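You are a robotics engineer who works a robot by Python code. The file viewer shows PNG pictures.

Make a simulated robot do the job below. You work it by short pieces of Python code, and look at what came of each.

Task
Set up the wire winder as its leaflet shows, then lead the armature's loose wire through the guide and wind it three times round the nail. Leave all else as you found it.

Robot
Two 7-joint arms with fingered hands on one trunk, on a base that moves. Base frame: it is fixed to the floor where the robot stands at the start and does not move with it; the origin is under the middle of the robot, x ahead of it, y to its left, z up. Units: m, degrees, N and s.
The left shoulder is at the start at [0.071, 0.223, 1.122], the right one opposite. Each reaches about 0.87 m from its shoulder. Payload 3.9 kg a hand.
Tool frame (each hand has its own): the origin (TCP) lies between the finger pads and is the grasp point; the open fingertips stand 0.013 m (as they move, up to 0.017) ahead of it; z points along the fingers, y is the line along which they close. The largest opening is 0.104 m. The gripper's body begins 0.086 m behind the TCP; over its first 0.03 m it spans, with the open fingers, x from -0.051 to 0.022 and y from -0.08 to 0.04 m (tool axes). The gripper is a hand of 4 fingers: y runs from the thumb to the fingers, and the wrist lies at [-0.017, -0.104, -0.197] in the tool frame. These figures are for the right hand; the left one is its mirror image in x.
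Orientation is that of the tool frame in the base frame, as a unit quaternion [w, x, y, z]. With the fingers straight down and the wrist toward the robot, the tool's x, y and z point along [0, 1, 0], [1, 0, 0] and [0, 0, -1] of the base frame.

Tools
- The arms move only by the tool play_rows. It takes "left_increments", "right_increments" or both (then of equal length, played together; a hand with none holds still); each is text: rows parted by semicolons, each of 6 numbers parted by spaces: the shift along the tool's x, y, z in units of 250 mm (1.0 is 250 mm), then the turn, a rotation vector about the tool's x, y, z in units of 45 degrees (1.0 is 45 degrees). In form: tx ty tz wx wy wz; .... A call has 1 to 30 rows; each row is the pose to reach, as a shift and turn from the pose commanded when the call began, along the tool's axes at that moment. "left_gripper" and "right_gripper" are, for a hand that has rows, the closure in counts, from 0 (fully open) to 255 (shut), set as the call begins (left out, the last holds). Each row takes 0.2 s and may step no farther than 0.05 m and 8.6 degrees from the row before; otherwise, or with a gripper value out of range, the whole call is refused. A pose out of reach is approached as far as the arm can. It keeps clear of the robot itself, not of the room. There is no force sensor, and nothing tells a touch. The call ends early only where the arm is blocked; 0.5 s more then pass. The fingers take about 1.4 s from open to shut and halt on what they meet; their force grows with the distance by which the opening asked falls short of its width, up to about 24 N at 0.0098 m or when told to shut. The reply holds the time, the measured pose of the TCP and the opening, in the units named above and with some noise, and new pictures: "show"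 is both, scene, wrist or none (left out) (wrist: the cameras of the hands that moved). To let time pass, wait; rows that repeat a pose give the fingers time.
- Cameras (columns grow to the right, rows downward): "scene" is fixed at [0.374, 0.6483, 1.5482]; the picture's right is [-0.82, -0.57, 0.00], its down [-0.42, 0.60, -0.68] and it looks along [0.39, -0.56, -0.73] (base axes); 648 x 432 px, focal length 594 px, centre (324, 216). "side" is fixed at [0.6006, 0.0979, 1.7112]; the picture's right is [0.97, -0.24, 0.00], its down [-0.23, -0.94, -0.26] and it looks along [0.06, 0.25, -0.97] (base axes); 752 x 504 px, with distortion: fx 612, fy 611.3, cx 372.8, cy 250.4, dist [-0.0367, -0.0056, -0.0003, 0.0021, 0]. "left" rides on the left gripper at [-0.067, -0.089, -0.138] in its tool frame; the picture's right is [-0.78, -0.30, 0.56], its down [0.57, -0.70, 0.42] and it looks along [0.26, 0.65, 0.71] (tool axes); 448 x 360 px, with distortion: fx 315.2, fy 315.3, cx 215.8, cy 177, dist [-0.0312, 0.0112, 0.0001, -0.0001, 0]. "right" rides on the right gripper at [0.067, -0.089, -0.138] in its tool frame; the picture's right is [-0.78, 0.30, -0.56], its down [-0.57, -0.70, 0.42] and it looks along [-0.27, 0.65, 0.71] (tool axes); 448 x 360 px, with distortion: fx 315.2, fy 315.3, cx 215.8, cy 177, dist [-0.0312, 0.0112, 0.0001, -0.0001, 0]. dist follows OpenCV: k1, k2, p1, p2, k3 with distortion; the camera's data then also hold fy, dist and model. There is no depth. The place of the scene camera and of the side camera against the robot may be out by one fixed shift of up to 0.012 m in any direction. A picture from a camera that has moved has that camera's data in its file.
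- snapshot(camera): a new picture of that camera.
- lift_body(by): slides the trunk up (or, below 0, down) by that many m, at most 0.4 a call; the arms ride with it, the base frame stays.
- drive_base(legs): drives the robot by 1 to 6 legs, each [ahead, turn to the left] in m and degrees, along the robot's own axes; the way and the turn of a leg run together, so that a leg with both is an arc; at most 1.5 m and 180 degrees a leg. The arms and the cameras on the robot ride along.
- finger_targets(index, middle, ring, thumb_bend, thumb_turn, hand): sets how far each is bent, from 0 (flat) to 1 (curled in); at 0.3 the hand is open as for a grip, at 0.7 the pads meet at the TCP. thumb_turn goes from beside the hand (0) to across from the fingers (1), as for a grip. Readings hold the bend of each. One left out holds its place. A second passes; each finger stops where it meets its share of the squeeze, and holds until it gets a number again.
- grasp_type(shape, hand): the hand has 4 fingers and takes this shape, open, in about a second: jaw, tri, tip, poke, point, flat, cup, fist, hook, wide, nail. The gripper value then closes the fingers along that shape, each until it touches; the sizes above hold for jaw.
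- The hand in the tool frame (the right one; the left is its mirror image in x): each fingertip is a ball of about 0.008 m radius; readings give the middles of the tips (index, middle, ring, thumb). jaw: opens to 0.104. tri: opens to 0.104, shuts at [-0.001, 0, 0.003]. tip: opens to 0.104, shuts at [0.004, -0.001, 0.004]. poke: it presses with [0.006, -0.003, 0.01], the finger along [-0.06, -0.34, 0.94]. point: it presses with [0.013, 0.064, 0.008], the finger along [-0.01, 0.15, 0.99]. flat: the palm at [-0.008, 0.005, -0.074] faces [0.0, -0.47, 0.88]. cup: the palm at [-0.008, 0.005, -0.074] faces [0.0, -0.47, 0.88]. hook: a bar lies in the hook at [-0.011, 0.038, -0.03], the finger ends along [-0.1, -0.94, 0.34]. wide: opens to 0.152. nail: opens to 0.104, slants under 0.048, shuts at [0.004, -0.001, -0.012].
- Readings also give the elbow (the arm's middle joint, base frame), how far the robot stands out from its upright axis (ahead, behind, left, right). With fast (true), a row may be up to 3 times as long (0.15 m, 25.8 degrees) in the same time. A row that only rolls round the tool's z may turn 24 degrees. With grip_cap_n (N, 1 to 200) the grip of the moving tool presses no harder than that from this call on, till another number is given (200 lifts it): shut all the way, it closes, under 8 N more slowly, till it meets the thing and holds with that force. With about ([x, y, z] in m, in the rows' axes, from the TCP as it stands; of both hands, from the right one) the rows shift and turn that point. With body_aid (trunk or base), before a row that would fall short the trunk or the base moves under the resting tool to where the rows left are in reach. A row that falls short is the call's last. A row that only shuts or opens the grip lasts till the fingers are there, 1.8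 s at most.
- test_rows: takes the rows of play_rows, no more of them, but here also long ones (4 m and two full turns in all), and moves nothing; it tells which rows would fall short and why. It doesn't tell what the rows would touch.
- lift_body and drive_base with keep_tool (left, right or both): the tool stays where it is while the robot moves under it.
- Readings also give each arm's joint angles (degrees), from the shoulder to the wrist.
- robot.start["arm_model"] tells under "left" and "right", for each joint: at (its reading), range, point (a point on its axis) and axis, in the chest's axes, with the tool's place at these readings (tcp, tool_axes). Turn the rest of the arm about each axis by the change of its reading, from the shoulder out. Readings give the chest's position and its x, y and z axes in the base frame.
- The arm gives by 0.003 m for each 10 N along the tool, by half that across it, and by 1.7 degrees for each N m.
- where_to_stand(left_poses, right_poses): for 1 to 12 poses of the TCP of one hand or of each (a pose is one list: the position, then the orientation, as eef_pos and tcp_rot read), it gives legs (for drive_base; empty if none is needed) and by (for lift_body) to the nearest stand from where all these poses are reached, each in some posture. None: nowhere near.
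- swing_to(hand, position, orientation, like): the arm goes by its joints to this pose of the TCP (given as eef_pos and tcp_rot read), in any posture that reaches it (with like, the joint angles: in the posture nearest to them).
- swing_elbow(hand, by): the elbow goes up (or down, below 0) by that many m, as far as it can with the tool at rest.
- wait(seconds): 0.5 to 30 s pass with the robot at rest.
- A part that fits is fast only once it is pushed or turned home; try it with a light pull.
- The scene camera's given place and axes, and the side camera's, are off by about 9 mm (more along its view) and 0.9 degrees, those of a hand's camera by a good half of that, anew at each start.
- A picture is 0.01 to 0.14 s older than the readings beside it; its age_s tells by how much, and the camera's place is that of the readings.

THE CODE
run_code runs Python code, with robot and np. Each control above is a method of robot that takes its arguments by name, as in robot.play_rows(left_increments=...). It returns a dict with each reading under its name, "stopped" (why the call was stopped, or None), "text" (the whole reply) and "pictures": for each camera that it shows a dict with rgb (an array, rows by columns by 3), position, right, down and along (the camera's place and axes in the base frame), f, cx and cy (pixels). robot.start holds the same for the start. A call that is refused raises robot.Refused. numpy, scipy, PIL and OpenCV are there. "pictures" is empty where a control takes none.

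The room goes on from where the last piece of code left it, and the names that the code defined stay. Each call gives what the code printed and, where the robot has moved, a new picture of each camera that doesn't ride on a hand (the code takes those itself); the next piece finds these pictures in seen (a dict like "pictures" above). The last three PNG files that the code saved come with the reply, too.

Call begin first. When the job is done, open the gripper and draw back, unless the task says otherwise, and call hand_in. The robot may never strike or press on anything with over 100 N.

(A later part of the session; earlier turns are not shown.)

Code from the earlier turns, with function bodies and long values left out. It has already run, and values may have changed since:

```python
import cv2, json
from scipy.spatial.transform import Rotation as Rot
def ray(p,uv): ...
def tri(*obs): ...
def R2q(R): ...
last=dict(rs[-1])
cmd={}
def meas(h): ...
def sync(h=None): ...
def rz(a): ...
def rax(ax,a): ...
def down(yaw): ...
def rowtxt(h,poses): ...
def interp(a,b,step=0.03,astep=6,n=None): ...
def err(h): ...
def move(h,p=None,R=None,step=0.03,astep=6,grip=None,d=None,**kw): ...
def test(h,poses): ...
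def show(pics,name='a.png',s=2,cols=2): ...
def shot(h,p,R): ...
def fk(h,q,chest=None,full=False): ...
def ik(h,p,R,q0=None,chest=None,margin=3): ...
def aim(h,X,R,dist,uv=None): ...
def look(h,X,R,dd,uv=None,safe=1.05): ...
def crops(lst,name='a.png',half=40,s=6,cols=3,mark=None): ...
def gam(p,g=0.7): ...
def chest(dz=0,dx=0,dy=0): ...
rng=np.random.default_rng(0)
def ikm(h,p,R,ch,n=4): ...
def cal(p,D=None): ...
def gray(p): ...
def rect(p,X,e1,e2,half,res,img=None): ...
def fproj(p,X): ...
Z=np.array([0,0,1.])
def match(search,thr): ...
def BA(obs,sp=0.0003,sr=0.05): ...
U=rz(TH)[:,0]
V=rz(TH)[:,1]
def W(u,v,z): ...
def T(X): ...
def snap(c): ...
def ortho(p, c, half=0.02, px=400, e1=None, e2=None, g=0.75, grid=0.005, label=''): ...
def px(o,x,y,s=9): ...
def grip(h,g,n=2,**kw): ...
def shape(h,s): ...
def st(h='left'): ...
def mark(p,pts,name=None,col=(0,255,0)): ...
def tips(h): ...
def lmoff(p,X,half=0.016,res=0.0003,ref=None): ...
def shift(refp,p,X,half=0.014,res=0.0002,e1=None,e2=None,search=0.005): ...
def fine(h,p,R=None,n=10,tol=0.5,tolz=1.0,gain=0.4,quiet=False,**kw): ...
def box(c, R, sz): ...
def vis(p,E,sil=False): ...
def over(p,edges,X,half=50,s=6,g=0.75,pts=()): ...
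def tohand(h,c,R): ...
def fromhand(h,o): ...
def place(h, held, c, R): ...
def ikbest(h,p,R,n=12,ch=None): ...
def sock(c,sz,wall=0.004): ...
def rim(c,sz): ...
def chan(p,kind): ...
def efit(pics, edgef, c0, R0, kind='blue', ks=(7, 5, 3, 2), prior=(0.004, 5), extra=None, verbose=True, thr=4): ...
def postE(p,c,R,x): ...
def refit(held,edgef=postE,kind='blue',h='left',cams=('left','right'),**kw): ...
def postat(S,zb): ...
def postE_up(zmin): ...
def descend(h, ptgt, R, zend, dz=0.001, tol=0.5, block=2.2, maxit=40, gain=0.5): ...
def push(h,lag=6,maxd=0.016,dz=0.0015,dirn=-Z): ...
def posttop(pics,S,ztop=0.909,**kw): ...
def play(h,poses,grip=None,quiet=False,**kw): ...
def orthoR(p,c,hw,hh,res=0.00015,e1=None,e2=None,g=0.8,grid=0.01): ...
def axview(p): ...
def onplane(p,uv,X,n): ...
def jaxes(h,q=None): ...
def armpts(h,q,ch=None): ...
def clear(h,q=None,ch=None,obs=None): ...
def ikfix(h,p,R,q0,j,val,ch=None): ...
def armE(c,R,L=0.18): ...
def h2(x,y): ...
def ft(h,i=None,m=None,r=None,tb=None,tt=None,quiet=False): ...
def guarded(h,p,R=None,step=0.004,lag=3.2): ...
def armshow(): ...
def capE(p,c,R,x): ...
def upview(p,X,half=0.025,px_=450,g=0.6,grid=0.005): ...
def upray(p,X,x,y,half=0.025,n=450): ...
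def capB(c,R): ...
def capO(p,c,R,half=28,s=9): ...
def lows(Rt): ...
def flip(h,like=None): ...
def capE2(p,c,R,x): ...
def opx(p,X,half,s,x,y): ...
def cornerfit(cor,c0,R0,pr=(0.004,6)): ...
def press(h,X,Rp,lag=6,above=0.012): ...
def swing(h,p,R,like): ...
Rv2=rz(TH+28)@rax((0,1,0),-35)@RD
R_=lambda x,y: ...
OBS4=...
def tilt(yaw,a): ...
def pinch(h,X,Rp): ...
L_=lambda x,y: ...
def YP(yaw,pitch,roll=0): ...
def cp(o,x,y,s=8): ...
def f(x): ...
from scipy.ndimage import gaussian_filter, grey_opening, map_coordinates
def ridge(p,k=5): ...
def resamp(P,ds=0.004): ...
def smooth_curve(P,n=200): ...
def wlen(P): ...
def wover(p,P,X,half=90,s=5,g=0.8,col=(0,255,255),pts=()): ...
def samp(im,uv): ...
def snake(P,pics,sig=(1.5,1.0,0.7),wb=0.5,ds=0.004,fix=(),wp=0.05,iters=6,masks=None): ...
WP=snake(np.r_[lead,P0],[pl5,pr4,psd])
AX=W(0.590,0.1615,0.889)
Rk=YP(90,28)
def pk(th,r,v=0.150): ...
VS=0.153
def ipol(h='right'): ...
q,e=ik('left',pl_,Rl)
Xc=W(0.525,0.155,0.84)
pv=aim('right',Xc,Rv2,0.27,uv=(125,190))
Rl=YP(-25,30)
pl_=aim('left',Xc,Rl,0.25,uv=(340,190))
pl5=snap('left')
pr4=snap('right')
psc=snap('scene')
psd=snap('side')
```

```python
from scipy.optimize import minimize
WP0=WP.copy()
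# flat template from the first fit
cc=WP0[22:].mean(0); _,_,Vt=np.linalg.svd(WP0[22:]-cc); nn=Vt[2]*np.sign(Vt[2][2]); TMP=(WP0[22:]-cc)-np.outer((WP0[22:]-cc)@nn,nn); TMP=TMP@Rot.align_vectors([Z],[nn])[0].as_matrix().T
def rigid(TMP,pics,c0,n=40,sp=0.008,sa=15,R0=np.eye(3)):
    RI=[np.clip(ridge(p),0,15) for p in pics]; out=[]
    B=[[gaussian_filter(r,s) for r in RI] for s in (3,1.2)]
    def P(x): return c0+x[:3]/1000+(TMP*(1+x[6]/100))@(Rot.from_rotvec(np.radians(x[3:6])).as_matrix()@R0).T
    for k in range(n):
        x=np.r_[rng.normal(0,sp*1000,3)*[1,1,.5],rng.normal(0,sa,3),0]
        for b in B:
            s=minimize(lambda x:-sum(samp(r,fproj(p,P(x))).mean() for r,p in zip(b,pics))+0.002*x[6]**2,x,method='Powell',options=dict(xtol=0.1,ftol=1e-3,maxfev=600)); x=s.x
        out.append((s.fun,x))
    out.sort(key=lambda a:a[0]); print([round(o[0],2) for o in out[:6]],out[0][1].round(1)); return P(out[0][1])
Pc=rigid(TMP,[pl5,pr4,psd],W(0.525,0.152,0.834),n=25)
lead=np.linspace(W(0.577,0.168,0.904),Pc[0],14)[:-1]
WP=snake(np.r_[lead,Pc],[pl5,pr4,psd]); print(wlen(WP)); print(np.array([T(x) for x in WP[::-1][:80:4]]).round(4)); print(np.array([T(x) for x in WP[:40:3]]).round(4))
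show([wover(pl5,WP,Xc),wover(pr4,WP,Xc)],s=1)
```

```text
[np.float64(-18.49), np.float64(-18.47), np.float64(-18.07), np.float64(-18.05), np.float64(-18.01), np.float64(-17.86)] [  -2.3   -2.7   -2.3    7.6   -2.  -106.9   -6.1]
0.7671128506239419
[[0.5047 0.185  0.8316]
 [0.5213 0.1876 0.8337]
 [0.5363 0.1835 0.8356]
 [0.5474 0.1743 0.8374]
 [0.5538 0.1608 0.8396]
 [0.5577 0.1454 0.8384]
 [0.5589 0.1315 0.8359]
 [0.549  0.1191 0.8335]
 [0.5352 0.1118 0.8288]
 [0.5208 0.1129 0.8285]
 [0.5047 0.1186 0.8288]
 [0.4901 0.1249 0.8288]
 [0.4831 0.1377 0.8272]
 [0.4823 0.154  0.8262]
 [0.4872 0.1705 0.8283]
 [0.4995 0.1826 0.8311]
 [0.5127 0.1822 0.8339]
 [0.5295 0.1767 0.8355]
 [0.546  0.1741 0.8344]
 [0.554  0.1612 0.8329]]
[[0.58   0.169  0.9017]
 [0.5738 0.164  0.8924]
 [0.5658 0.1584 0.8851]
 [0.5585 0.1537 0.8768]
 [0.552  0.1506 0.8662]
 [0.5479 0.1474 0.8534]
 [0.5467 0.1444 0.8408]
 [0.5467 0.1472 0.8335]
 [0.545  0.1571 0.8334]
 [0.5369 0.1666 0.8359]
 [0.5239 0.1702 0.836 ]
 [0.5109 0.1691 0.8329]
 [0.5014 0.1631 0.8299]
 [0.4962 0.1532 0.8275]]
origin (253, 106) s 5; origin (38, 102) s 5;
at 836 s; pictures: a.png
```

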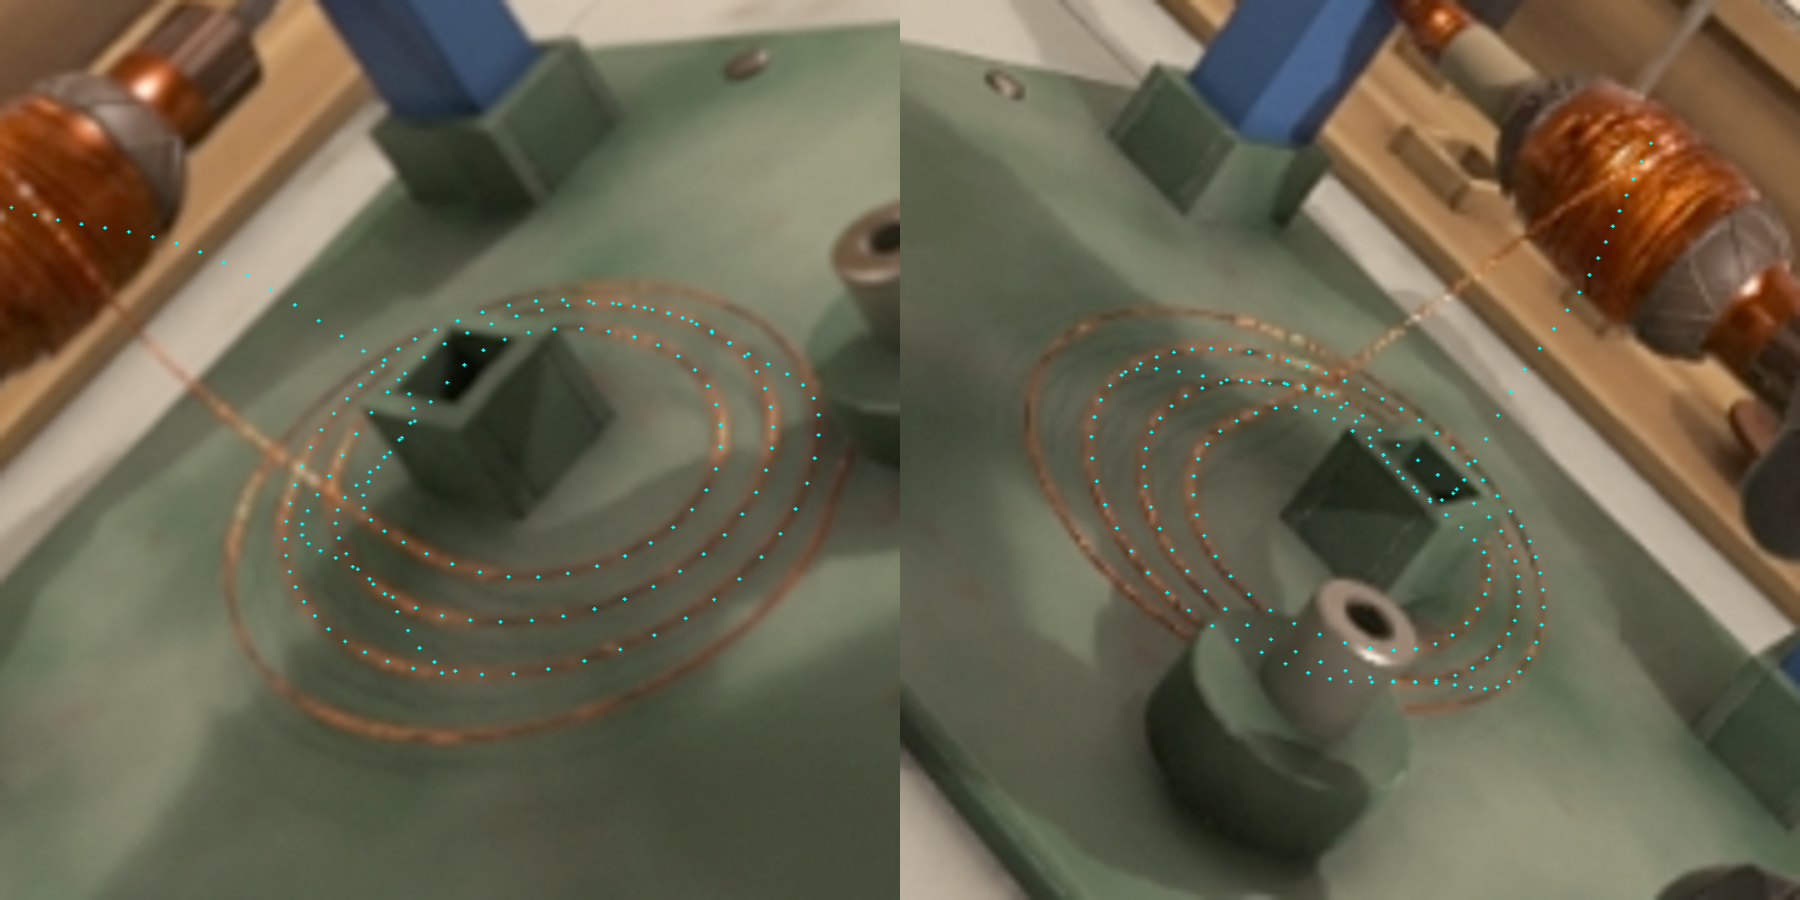

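```python
def raysof(p,clk,o,s,n=300):
    uvs=smooth_curve([cp(o,x,y,s) for x,y in clk],n); return np.array(p['position'],float),np.array([ray(p,u)[1] for u in uvs])
def planefit(o,rays,others,c0,zs,As,Bs):
    RI=[np.clip(ridge(p),0,20) for p in others]; best=[]
    for z0 in zs:
        for a in As:
            for b in Bs:
                n=Z-a*U-b*V; c=np.array([c0[0],c0[1],z0]); P=o+rays*(((c-o)@n)/(rays@n))[:,None]
                best.append((sum(samp(r,fproj(p,P)).mean() for r,p in zip(RI,others)),z0,a,b))
    best.sort(reverse=True); print(np.round(best[:4],3)); _,z0,a,b=best[0]; n=Z-a*U-b*V; c=np.array([c0[0],c0[1],z0])
    return o+rays*(((c-o)@n)/(rays@n))[:,None]
clk=[(420,555),(510,577),(610,563),(685,515),(722,440),(700,375),(640,335),(570,325),(480,345),(400,385),(355,430),(332,500),(350,570),(420,612),(510,622),(610,605),(700,555),(760,480),(772,410),(735,340),(660,303),(580,297),(490,315),(400,360),(320,430),(283,520),(300,605),(370,658),(470,676),(580,660),(690,612),(780,535),(820,440),(805,360),(740,305),(650,284),(560,287),(480,305),(380,355),(290,440),(237,520),(232,610),(280,690),(370,732),(480,738),(600,710),(710,648),(800,565),(850,455)]
o,rays=raysof(pl5,clk,(253,106),5)
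P0=planefit(o,rays,[pr4,psd],W(0.525,0.152,0.83),np.arange(0.826,0.842,0.001),np.arange(-0.1,0.3,0.025),np.arange(-0.1,0.35,0.025))
oL,oR=(253,106),(38,102)
lead=[tri((pl5,cp(oL,*a,5)),(pr4,cp(oR,*b,5))) for a,b in [((25,190),(725,165)),((200,390),(535,310)),((310,482),(430,378))]]; print([(T(l[0]).round(4),l[1]) for l in lead])
WP=snake(np.r_[[l[0] for l in lead],P0],[pl5,pr4,psd]); print(wlen(WP)); print(np.array([T(x) for x in WP[::-1][:80:4]]).round(4)); print(np.array([T(x) for x in WP[:40:3]]).round(4))
show([wover(pl5,WP,Xc),wover(pr4,WP,Xc)],s=1)
```

```text
[[18.947  0.834  0.175  0.025]
 [18.487  0.834  0.2    0.025]
 [18.367  0.834  0.15  -0.   ]
 [18.195  0.834  0.175 -0.   ]]
[(array([0.5713, 0.1663, 0.899 ]), [2.4, 2.1]), (array([0.5529, 0.1702, 0.8596]), [2.9, 2.6]), (array([0.5372, 0.1709, 0.8431]), [3.2, 2.8])]
0.8203058561465935
[[0.4839 0.1324 0.8228]
 [0.4767 0.1461 0.826 ]
 [0.4766 0.1622 0.8264]
 [0.482  0.1778 0.8281]
 [0.4926 0.1895 0.8299]
 [0.5067 0.1965 0.8313]
 [0.5219 0.1984 0.8326]
 [0.5374 0.1951 0.8342]
 [0.5517 0.1857 0.8356]
 [0.56   0.1717 0.8377]
 [0.5573 0.1564 0.8394]
 [0.5549 0.1407 0.84  ]
 [0.5486 0.1274 0.8392]
 [0.5382 0.1154 0.8368]
 [0.525  0.1099 0.8317]
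 [0.5091 0.1117 0.8289]
 [0.495  0.1199 0.8284]
 [0.4853 0.1319 0.8277]
 [0.4822 0.1471 0.8259]
 [0.4841 0.1633 0.8272]]
[[0.5741 0.1675 0.8971]
 [0.5664 0.1697 0.8883]
 [0.5615 0.1697 0.8775]
 [0.5557 0.1703 0.8671]
 [0.5485 0.1707 0.8575]
 [0.5409 0.1704 0.8485]
 [0.532  0.1703 0.8411]
 [0.5212 0.1703 0.8359]
 [0.51   0.1687 0.8326]
 [0.501  0.1627 0.8299]
 [0.4961 0.1527 0.8274]
 [0.4963 0.1412 0.8265]
 [0.5015 0.1307 0.8276]
 [0.5104 0.1233 0.8293]]
origin (253, 106) s 5; origin (38, 102) s 5;
at 836 s; pictures: a.png
```

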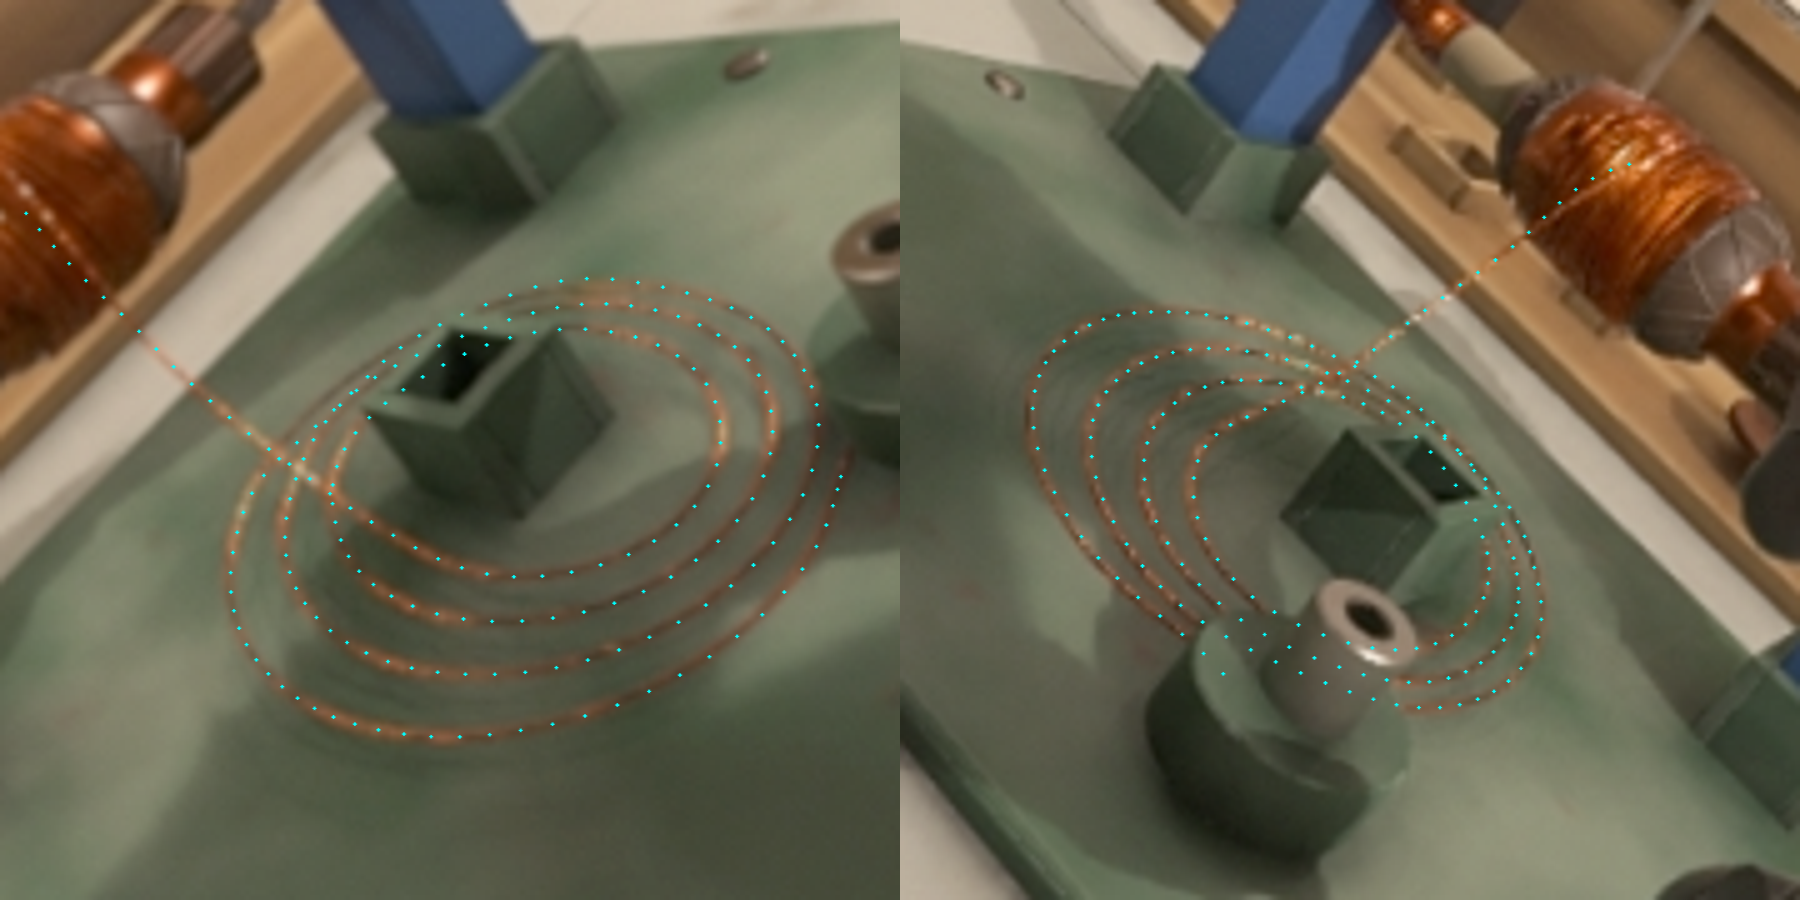

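```python
Rl=YP(-45,45); pl_=aim('left',W(0.535,0.16,0.875),Rl,0.31,uv=(325,190)); q,e=ik('left',pl_,Rl); print(T(pl_),q.round(0),e,clear('left',q,obs=OBS4))
move('left',W(0.49,0.31,0.95),YP(-35,38))
move('left',pl_+Z*0.02,Rl); print(last['left_joint angles'],clear('left',obs=OBS4))
XL=W(0.552,0.1705,0.862)
pg,Rg=pinch('right',XL,tilt(90,-35)); pg=pg+Rg[:,2]*0.001
for a in (0,40,80):
    Rr=rax(V,a); q,e=ik('right',AX+Rr@(pg-AX),Rr@Rg); print(a,q.round(0),round(e,1),round(clear('right',q,obs=OBS4),3),T(AX+Rr@(pg-AX)))
```

```text
[0.4805 0.3002 0.9253] [-32.  36.  34. 125. 115. -53. -62.] 0.020749110327968966 0.05960999033897801
left uvz [0.4912 0.3109 0.9505] err mm [1.2 0.9 0.5] deg [ 0.  -0.1  0.3] w 0.0387
left uvz [0.4825 0.3013 0.9445] err mm [ 2.   1.1 -0.8] deg [-0.  -0.2  0.3] w 0.0387
[-32.4, 37.0, 35.8, 127.0, 115.5, -51.9, -58.8] 0.06049591839806293
0 [ 63.  14. -81.  91.  16. -43.  19.] 0.0 0.077 [0.5539 0.1702 0.8664]
40 [ 66.   0. -53.  70.  66. -68. -12.] 0.0 0.096 [0.5478 0.1702 0.8949]
80 [ 86. -13. -35.  21.  91. -83. -22.] 38.5 0.092 [0.5615 0.1702 0.9206]
at 838 s; pictures: scene, side
```

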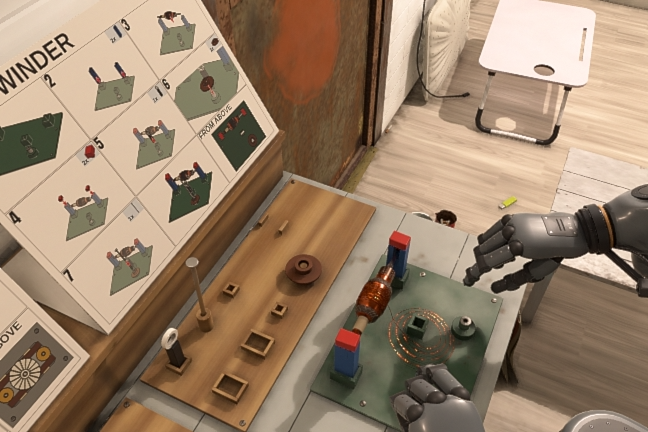

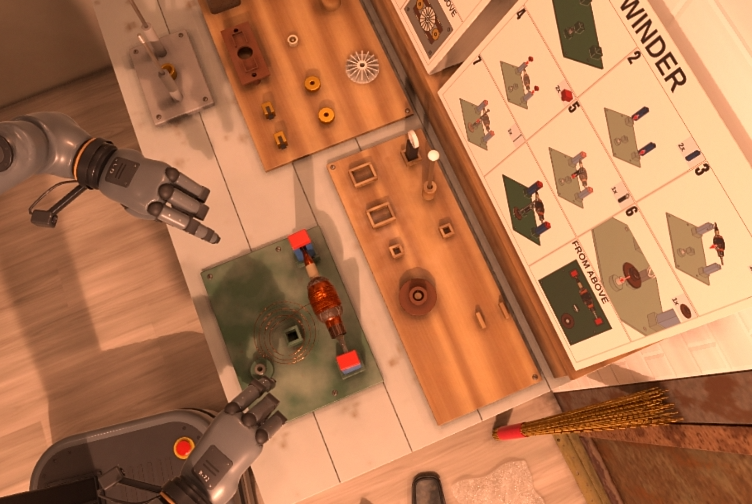

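```python
pg,Rg=pinch('right',XL,tilt(90,-42)); pg=pg+Rg[:,2]*0.001
move('right',d=Z*0.07)
grip('right',190)
move('right',pg-Rg[:,2]*0.05+Z*0.04,Rg); print(last['right_joint angles'],clear('right',obs=OBS4))
move('right',pg-Rg[:,2]*0.03,Rg,step=0.012)
fine('right',pg-Rg[:,2]*0.012,Rg,step=0.008,tol=0.8)
pl6=snap('left'); pr6=snap('right'); print([T(t).round(4) for t in tips('right')])
show([wover(pl6,WP[:25],XL,half=75,s=6,pts=tips('right')),wover(pr6,WP[:25],XL,half=75,s=6,pts=tips('right'))],s=1)
```

```text
right uvz [0.4678 0.0682 0.9561] err mm [ 0.2  1.1 -2.8] deg [-0.4  0.1  0. ] w 0.0387
right uvz [0.5225 0.1722 0.9416] err mm [ 2.6  2.  -2.1] deg [-0.4 -0.   0.2] w 0.0257
[65.2, 17.2, -79.0, 104.1, 11.1, -53.8, 20.6] 0.14387506203477604
right uvz [0.5348 0.1705 0.8854] err mm [ 1.5  0.3 -3.5] deg [-0.3  0.1  0.1] w 0.0257
right uvz [0.5455 0.1708 0.8753] off [ 0.2  0.7 -0.2] [-0.32  0.11  0.09] w 0.0257 it 2
[array([0.5457, 0.192 , 0.87  ]), array([0.5216, 0.1655, 0.9156]), array([0.5291, 0.1556, 0.9335]), array([0.543 , 0.1494, 0.8694])]
origin (249, 148) s 6; origin (125, 173) s 6;
at 847 s; pictures: scene, side, a.png
```

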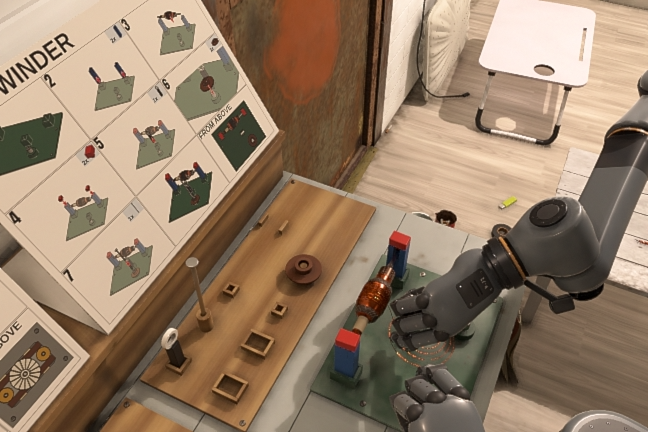

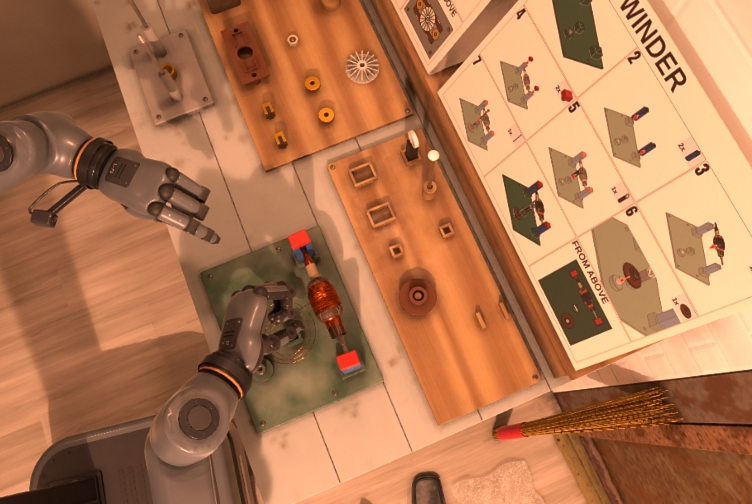

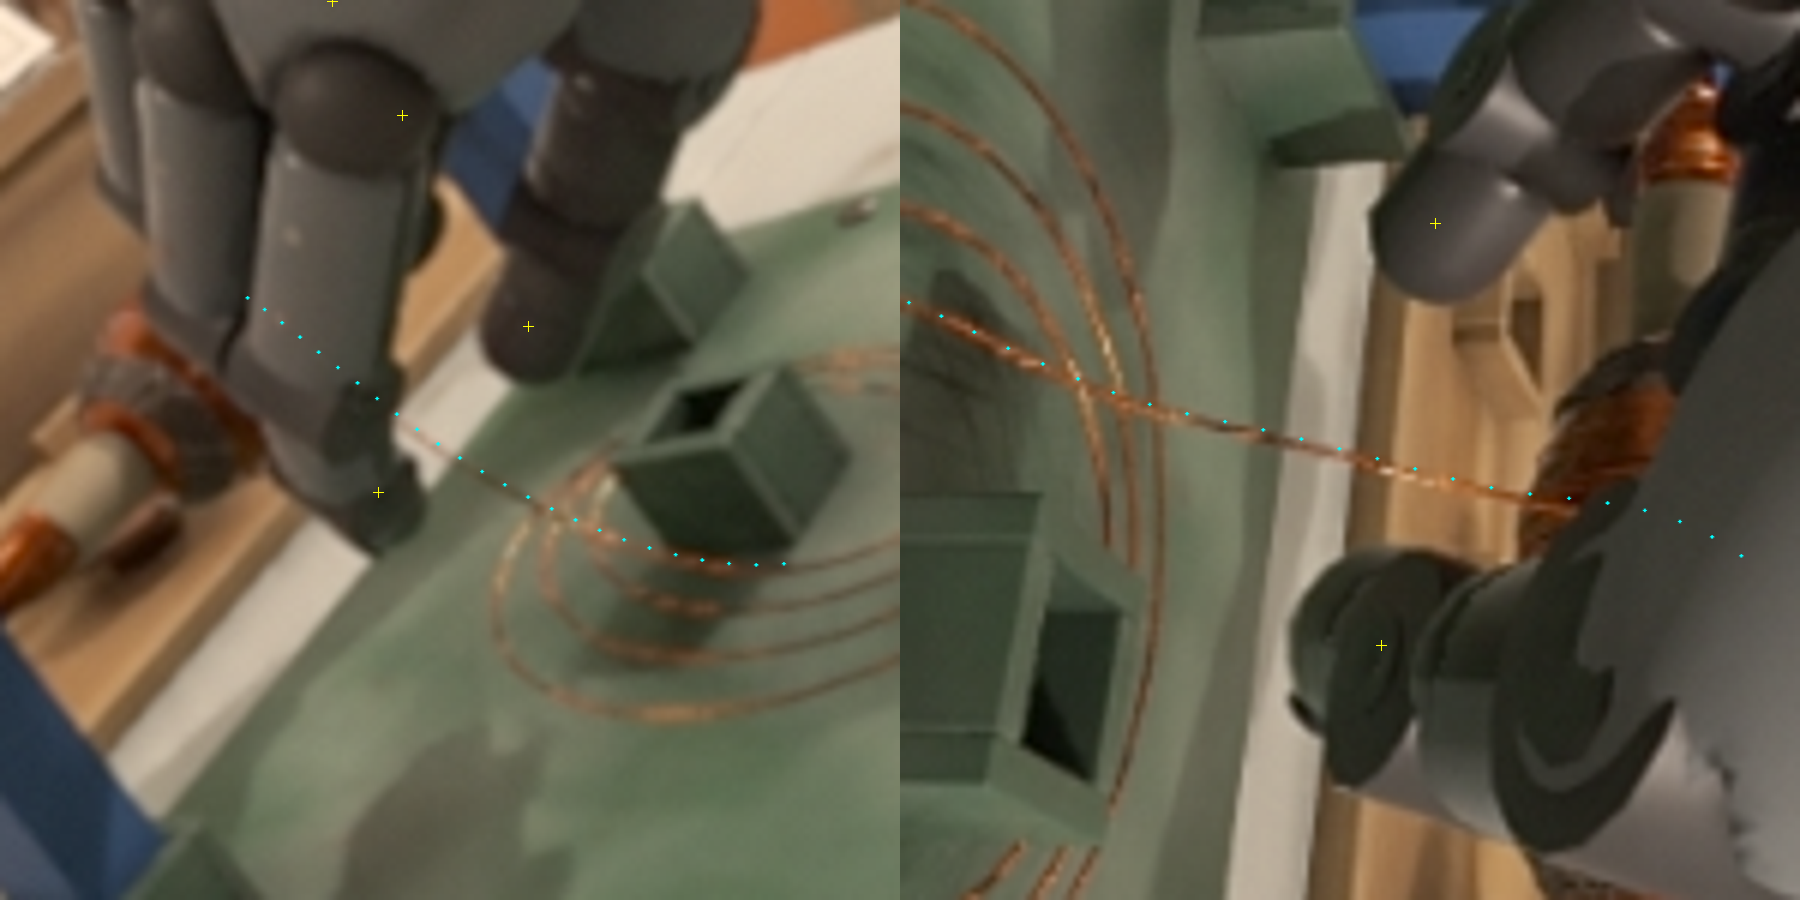

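```python
fine('right',pg,Rg,step=0.004,tol=0.8)
print(grip('right',225,grip_cap_n=6)[0]); print(grip('right',255,n=3,grip_cap_n=6))
pl6=snap('left'); pr6=snap('right'); print([T(t).round(4) for t in tips('right')])
show([wover(pl6,WP[:25],XL,half=75,s=6,pts=tips('right')),wover(pr6,WP[:25],XL,half=75,s=6,pts=tips('right'))],s=1)
```

```text
right uvz [0.5536 0.1698 0.867 ] off [ 0.3 -0.4  0.4] [ 0.14 -0.09 -0.23] w 0.0257 it 5
0.0124
(0.0, array([[ 0.0067,  0.0014,  0.0039],
       [-0.0111, -0.0035, -0.0512],
       [-0.0298, -0.0072, -0.0588],
       [-0.0009, -0.005 ,  0.0028]]))
[array([0.5517, 0.1729, 0.8599]), array([0.5265, 0.1632, 0.9113]), array([0.5339, 0.1545, 0.9283]), array([0.5551, 0.1646, 0.8644])]
origin (249, 148) s 6; origin (135, 169) s 6;
at 853 s; pictures: scene, side, a.png
```

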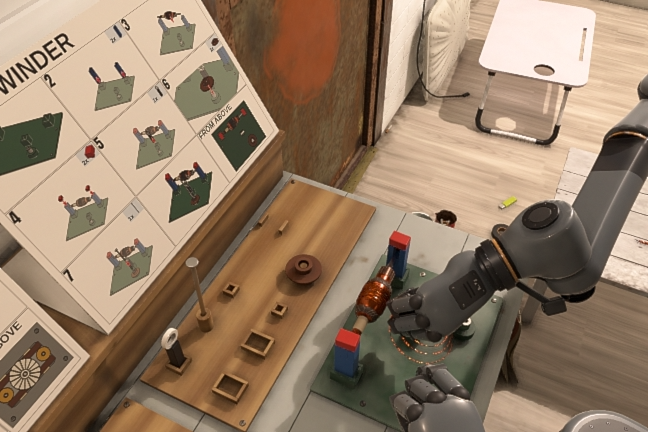

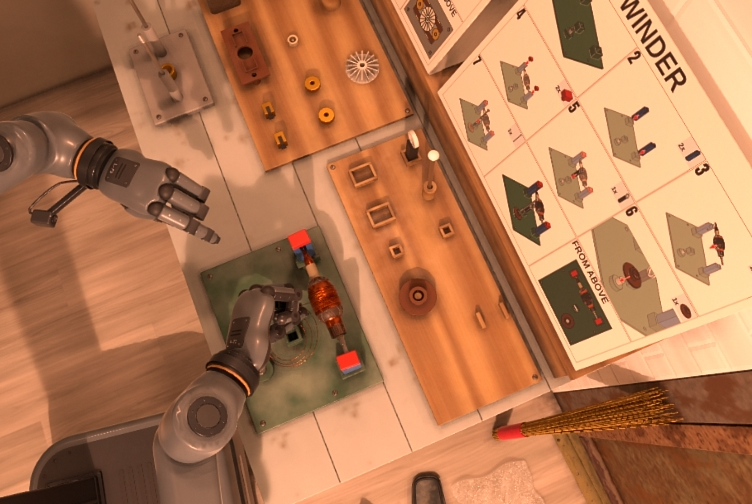

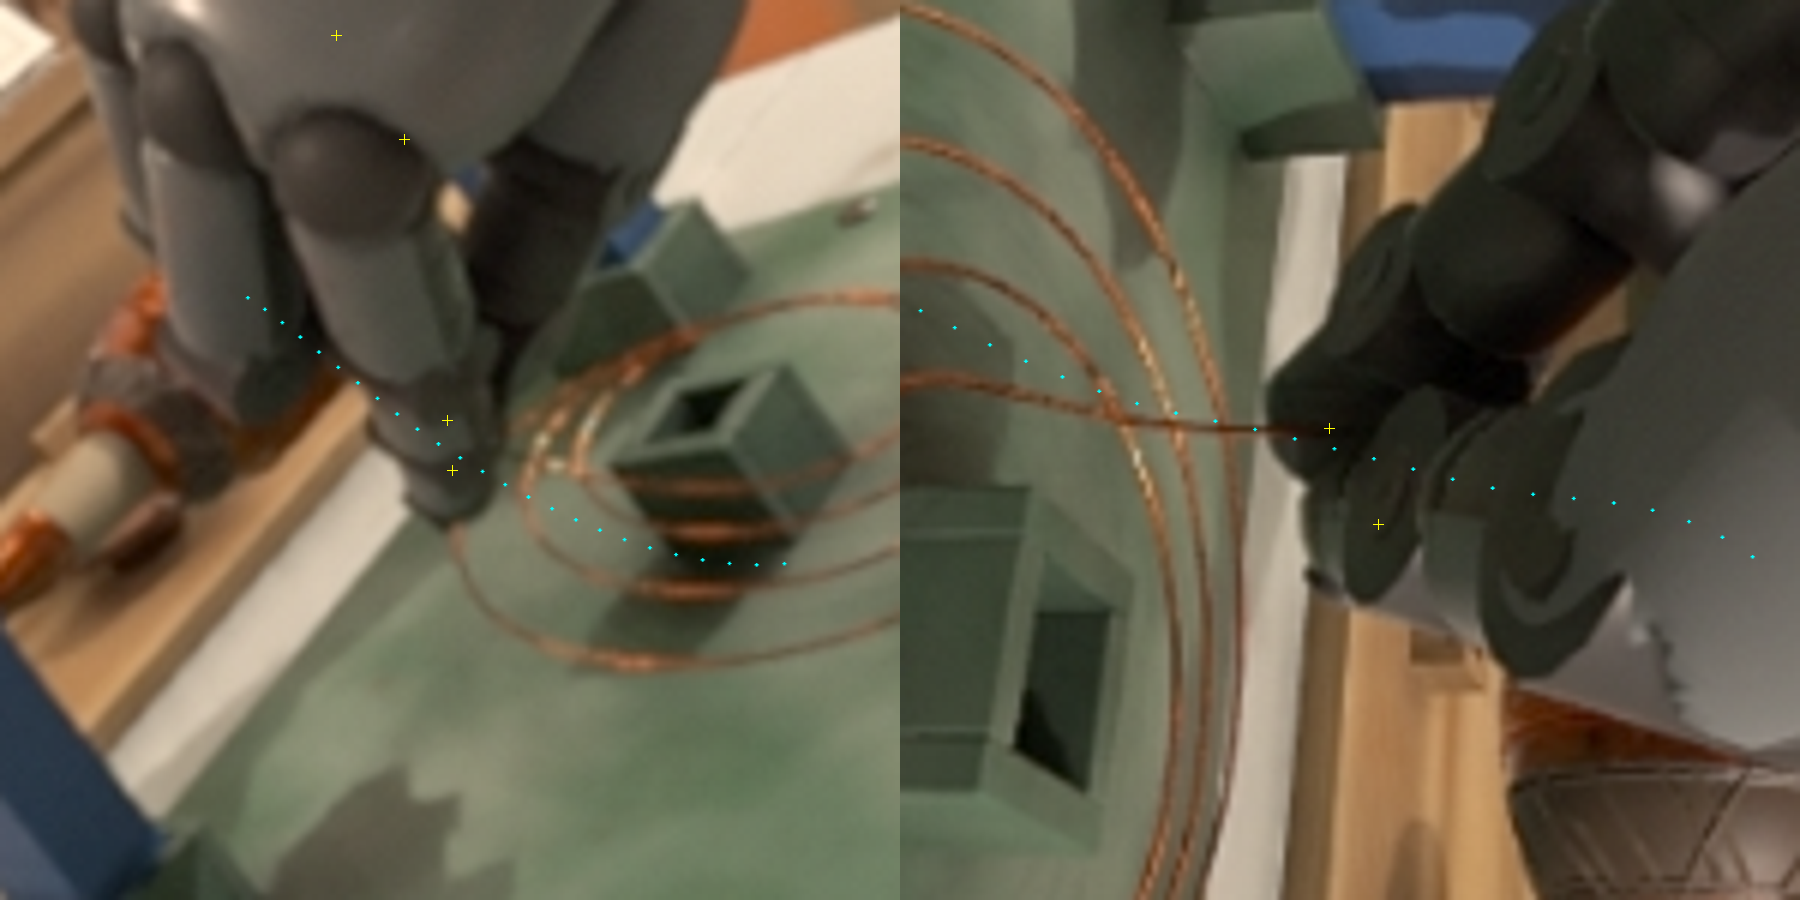

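```python
pg0,Rg0=cmd['right']
def rotpose(a): Rr=rax(V,a); return AX+Rr@(pg0-AX),Rr@Rg0
play('right',[rotpose(a) for a in np.arange(2.5,25.1,2.5)])
pl6=snap('left'); pr6=snap('right'); print(np.array(last['right_fingertips'])[[0,3]])
show([gam(pl6,.8),gam(pr6,.8)],s=2)
```

```text
right uvz [0.5475 0.1708 0.8843] err mm [ 0.1  0.9 -3. ] deg [-0.5  0.2  0. ] w 0.0
[[ 0.0067  0.0014  0.0039]
 [-0.0022 -0.0047  0.0027]]
at 855 s; pictures: scene, side, a.png
```

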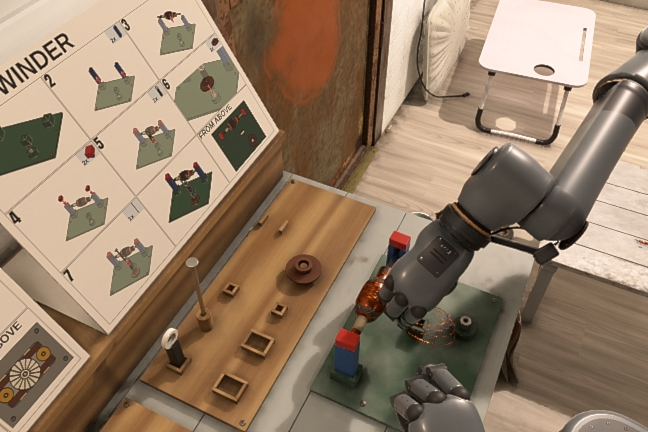

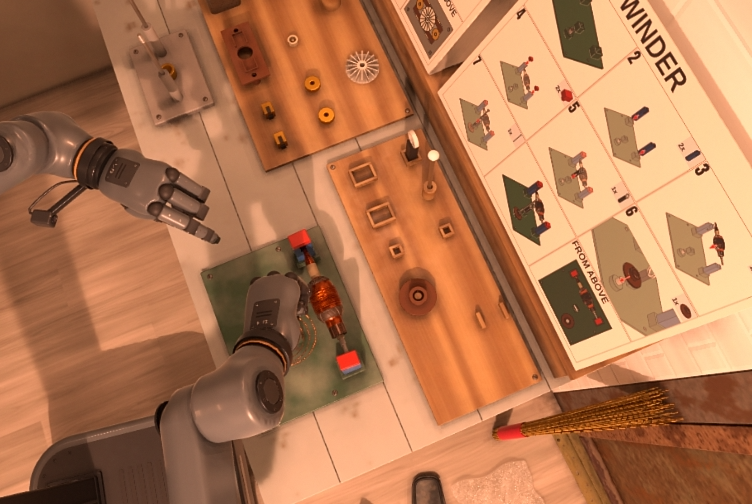

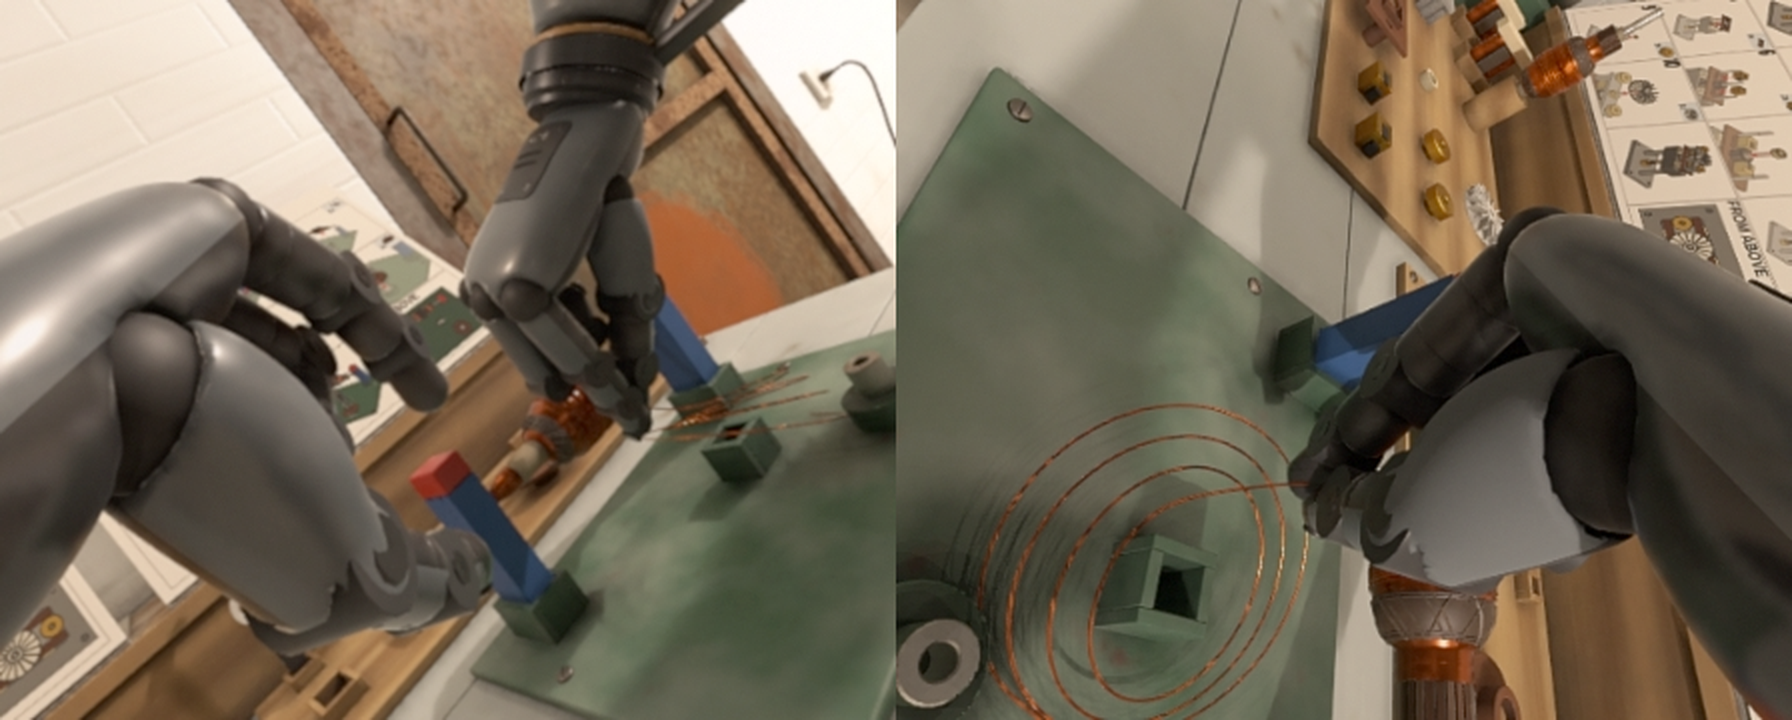

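```python
for a in (50,55,60,65):
    q,e=ik('right',*rotpose(a)); print(a,q.round(0),round(e,1))
play('right',[rotpose(a) for a in np.arange(27.5,57.6,2.5)]); print(last['right_joint angles'])
pl6=snap('left'); pr6=snap('right'); print(np.array(last['right_fingertips'])[[0,3]])
show([gam(pl6,.8),gam(pr6,.8)],s=2)
```

```text
50 [ 76.   6. -63.  68.  84. -61.  -9.] 0.0
55 [ 76.   2. -58.  60.  85. -67. -13.] 0.0
60 [ 78.  -3. -54.  51.  88. -71. -17.] 0.0
65 [ 83.  -9. -48.  35.  90. -76. -23.] 0.0
right uvz [0.5547 0.1704 0.9079] err mm [ 1.5  0.6 -2.6] deg [-0.3  0.1  0.1] w 0.0
[81.4, 1.6, -63.1, 55.1, 95.2, -65.0, -15.5]
[[ 0.0069  0.0006  0.0037]
 [-0.0023 -0.0035  0.0022]]
at 859 s; pictures: scene, side, a.png
```

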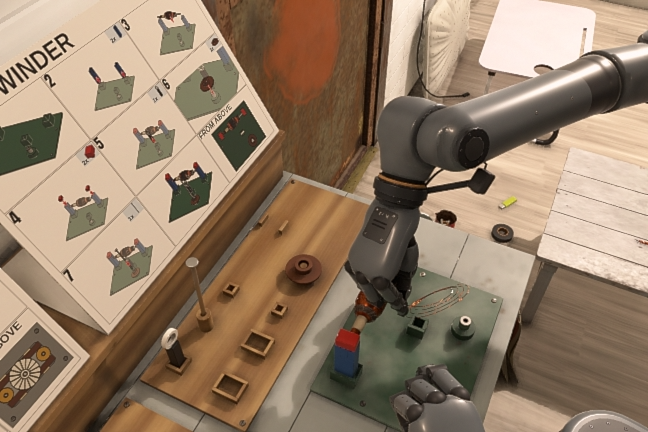

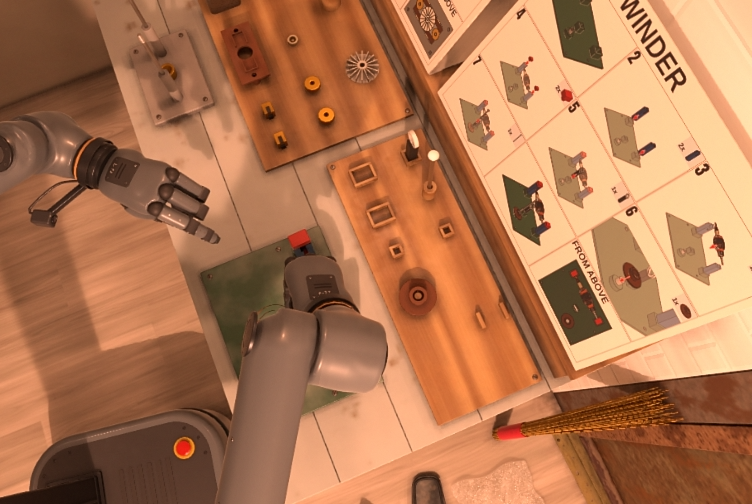

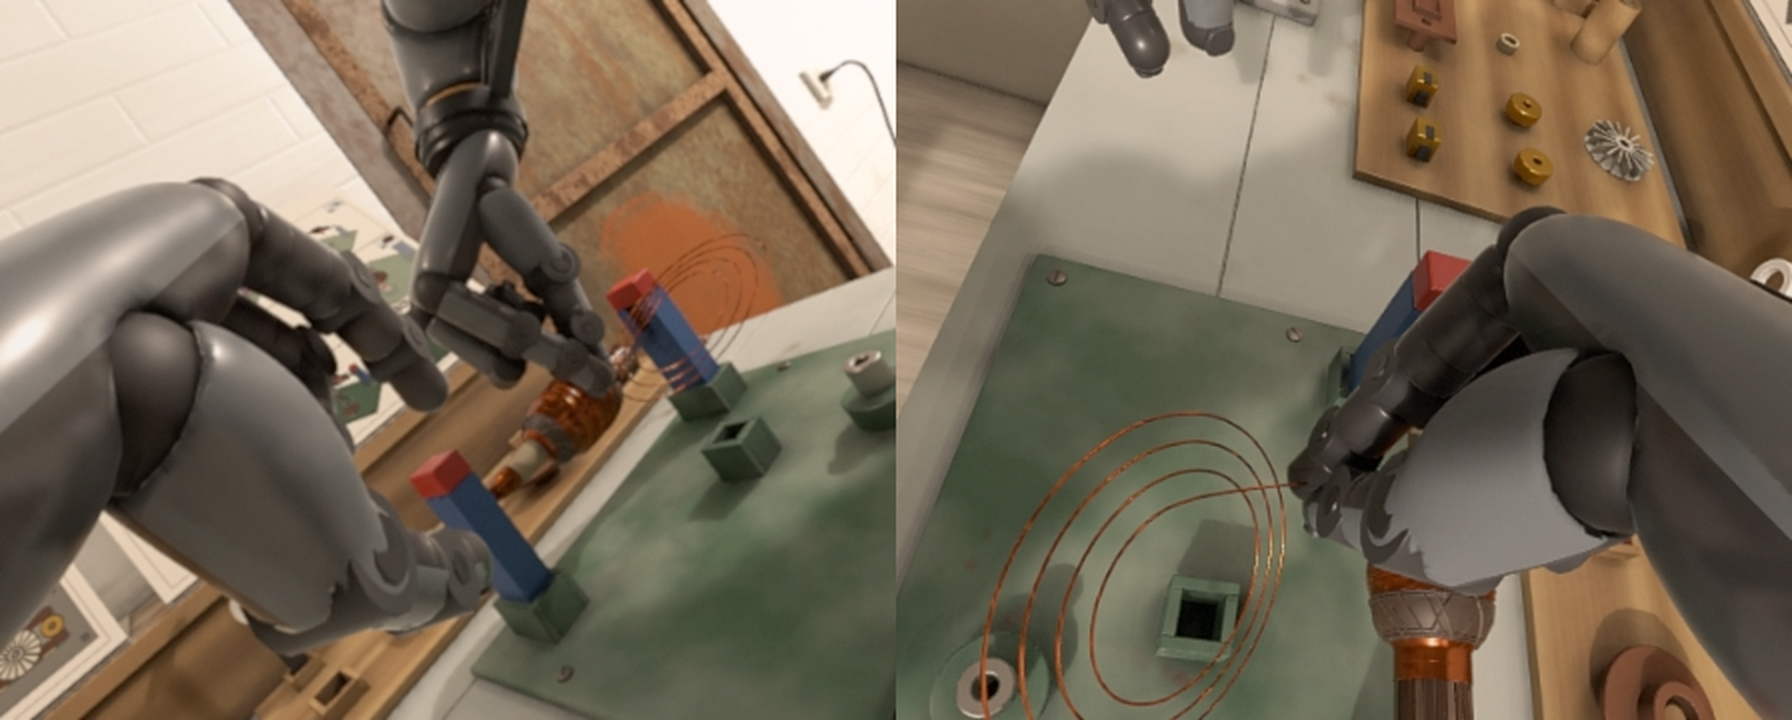

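```python
psc=snap('scene')
Xc=W(0.515,0.14,0.925)
show([wover(pl6,None,Xc,half=60,s=7.5),wover(pr6,None,(95,270),half=90,s=5)],s=1)
show([wover(psc,None,Xc,half=45,s=10),np.clip(np.repeat(cv2.resize(ridge(pl6)[100:220,285:405],None,fx=7.5,fy=7.5,interpolation=cv2.INTER_CUBIC)[...,None],3,2)*14,0,255)],'b.png',s=1)
```

```text
origin (269, 81) s 7.5; origin (5, 180) s 5; origin (392, 245) s 10;
at 859 s; pictures: a.png, b.png
```

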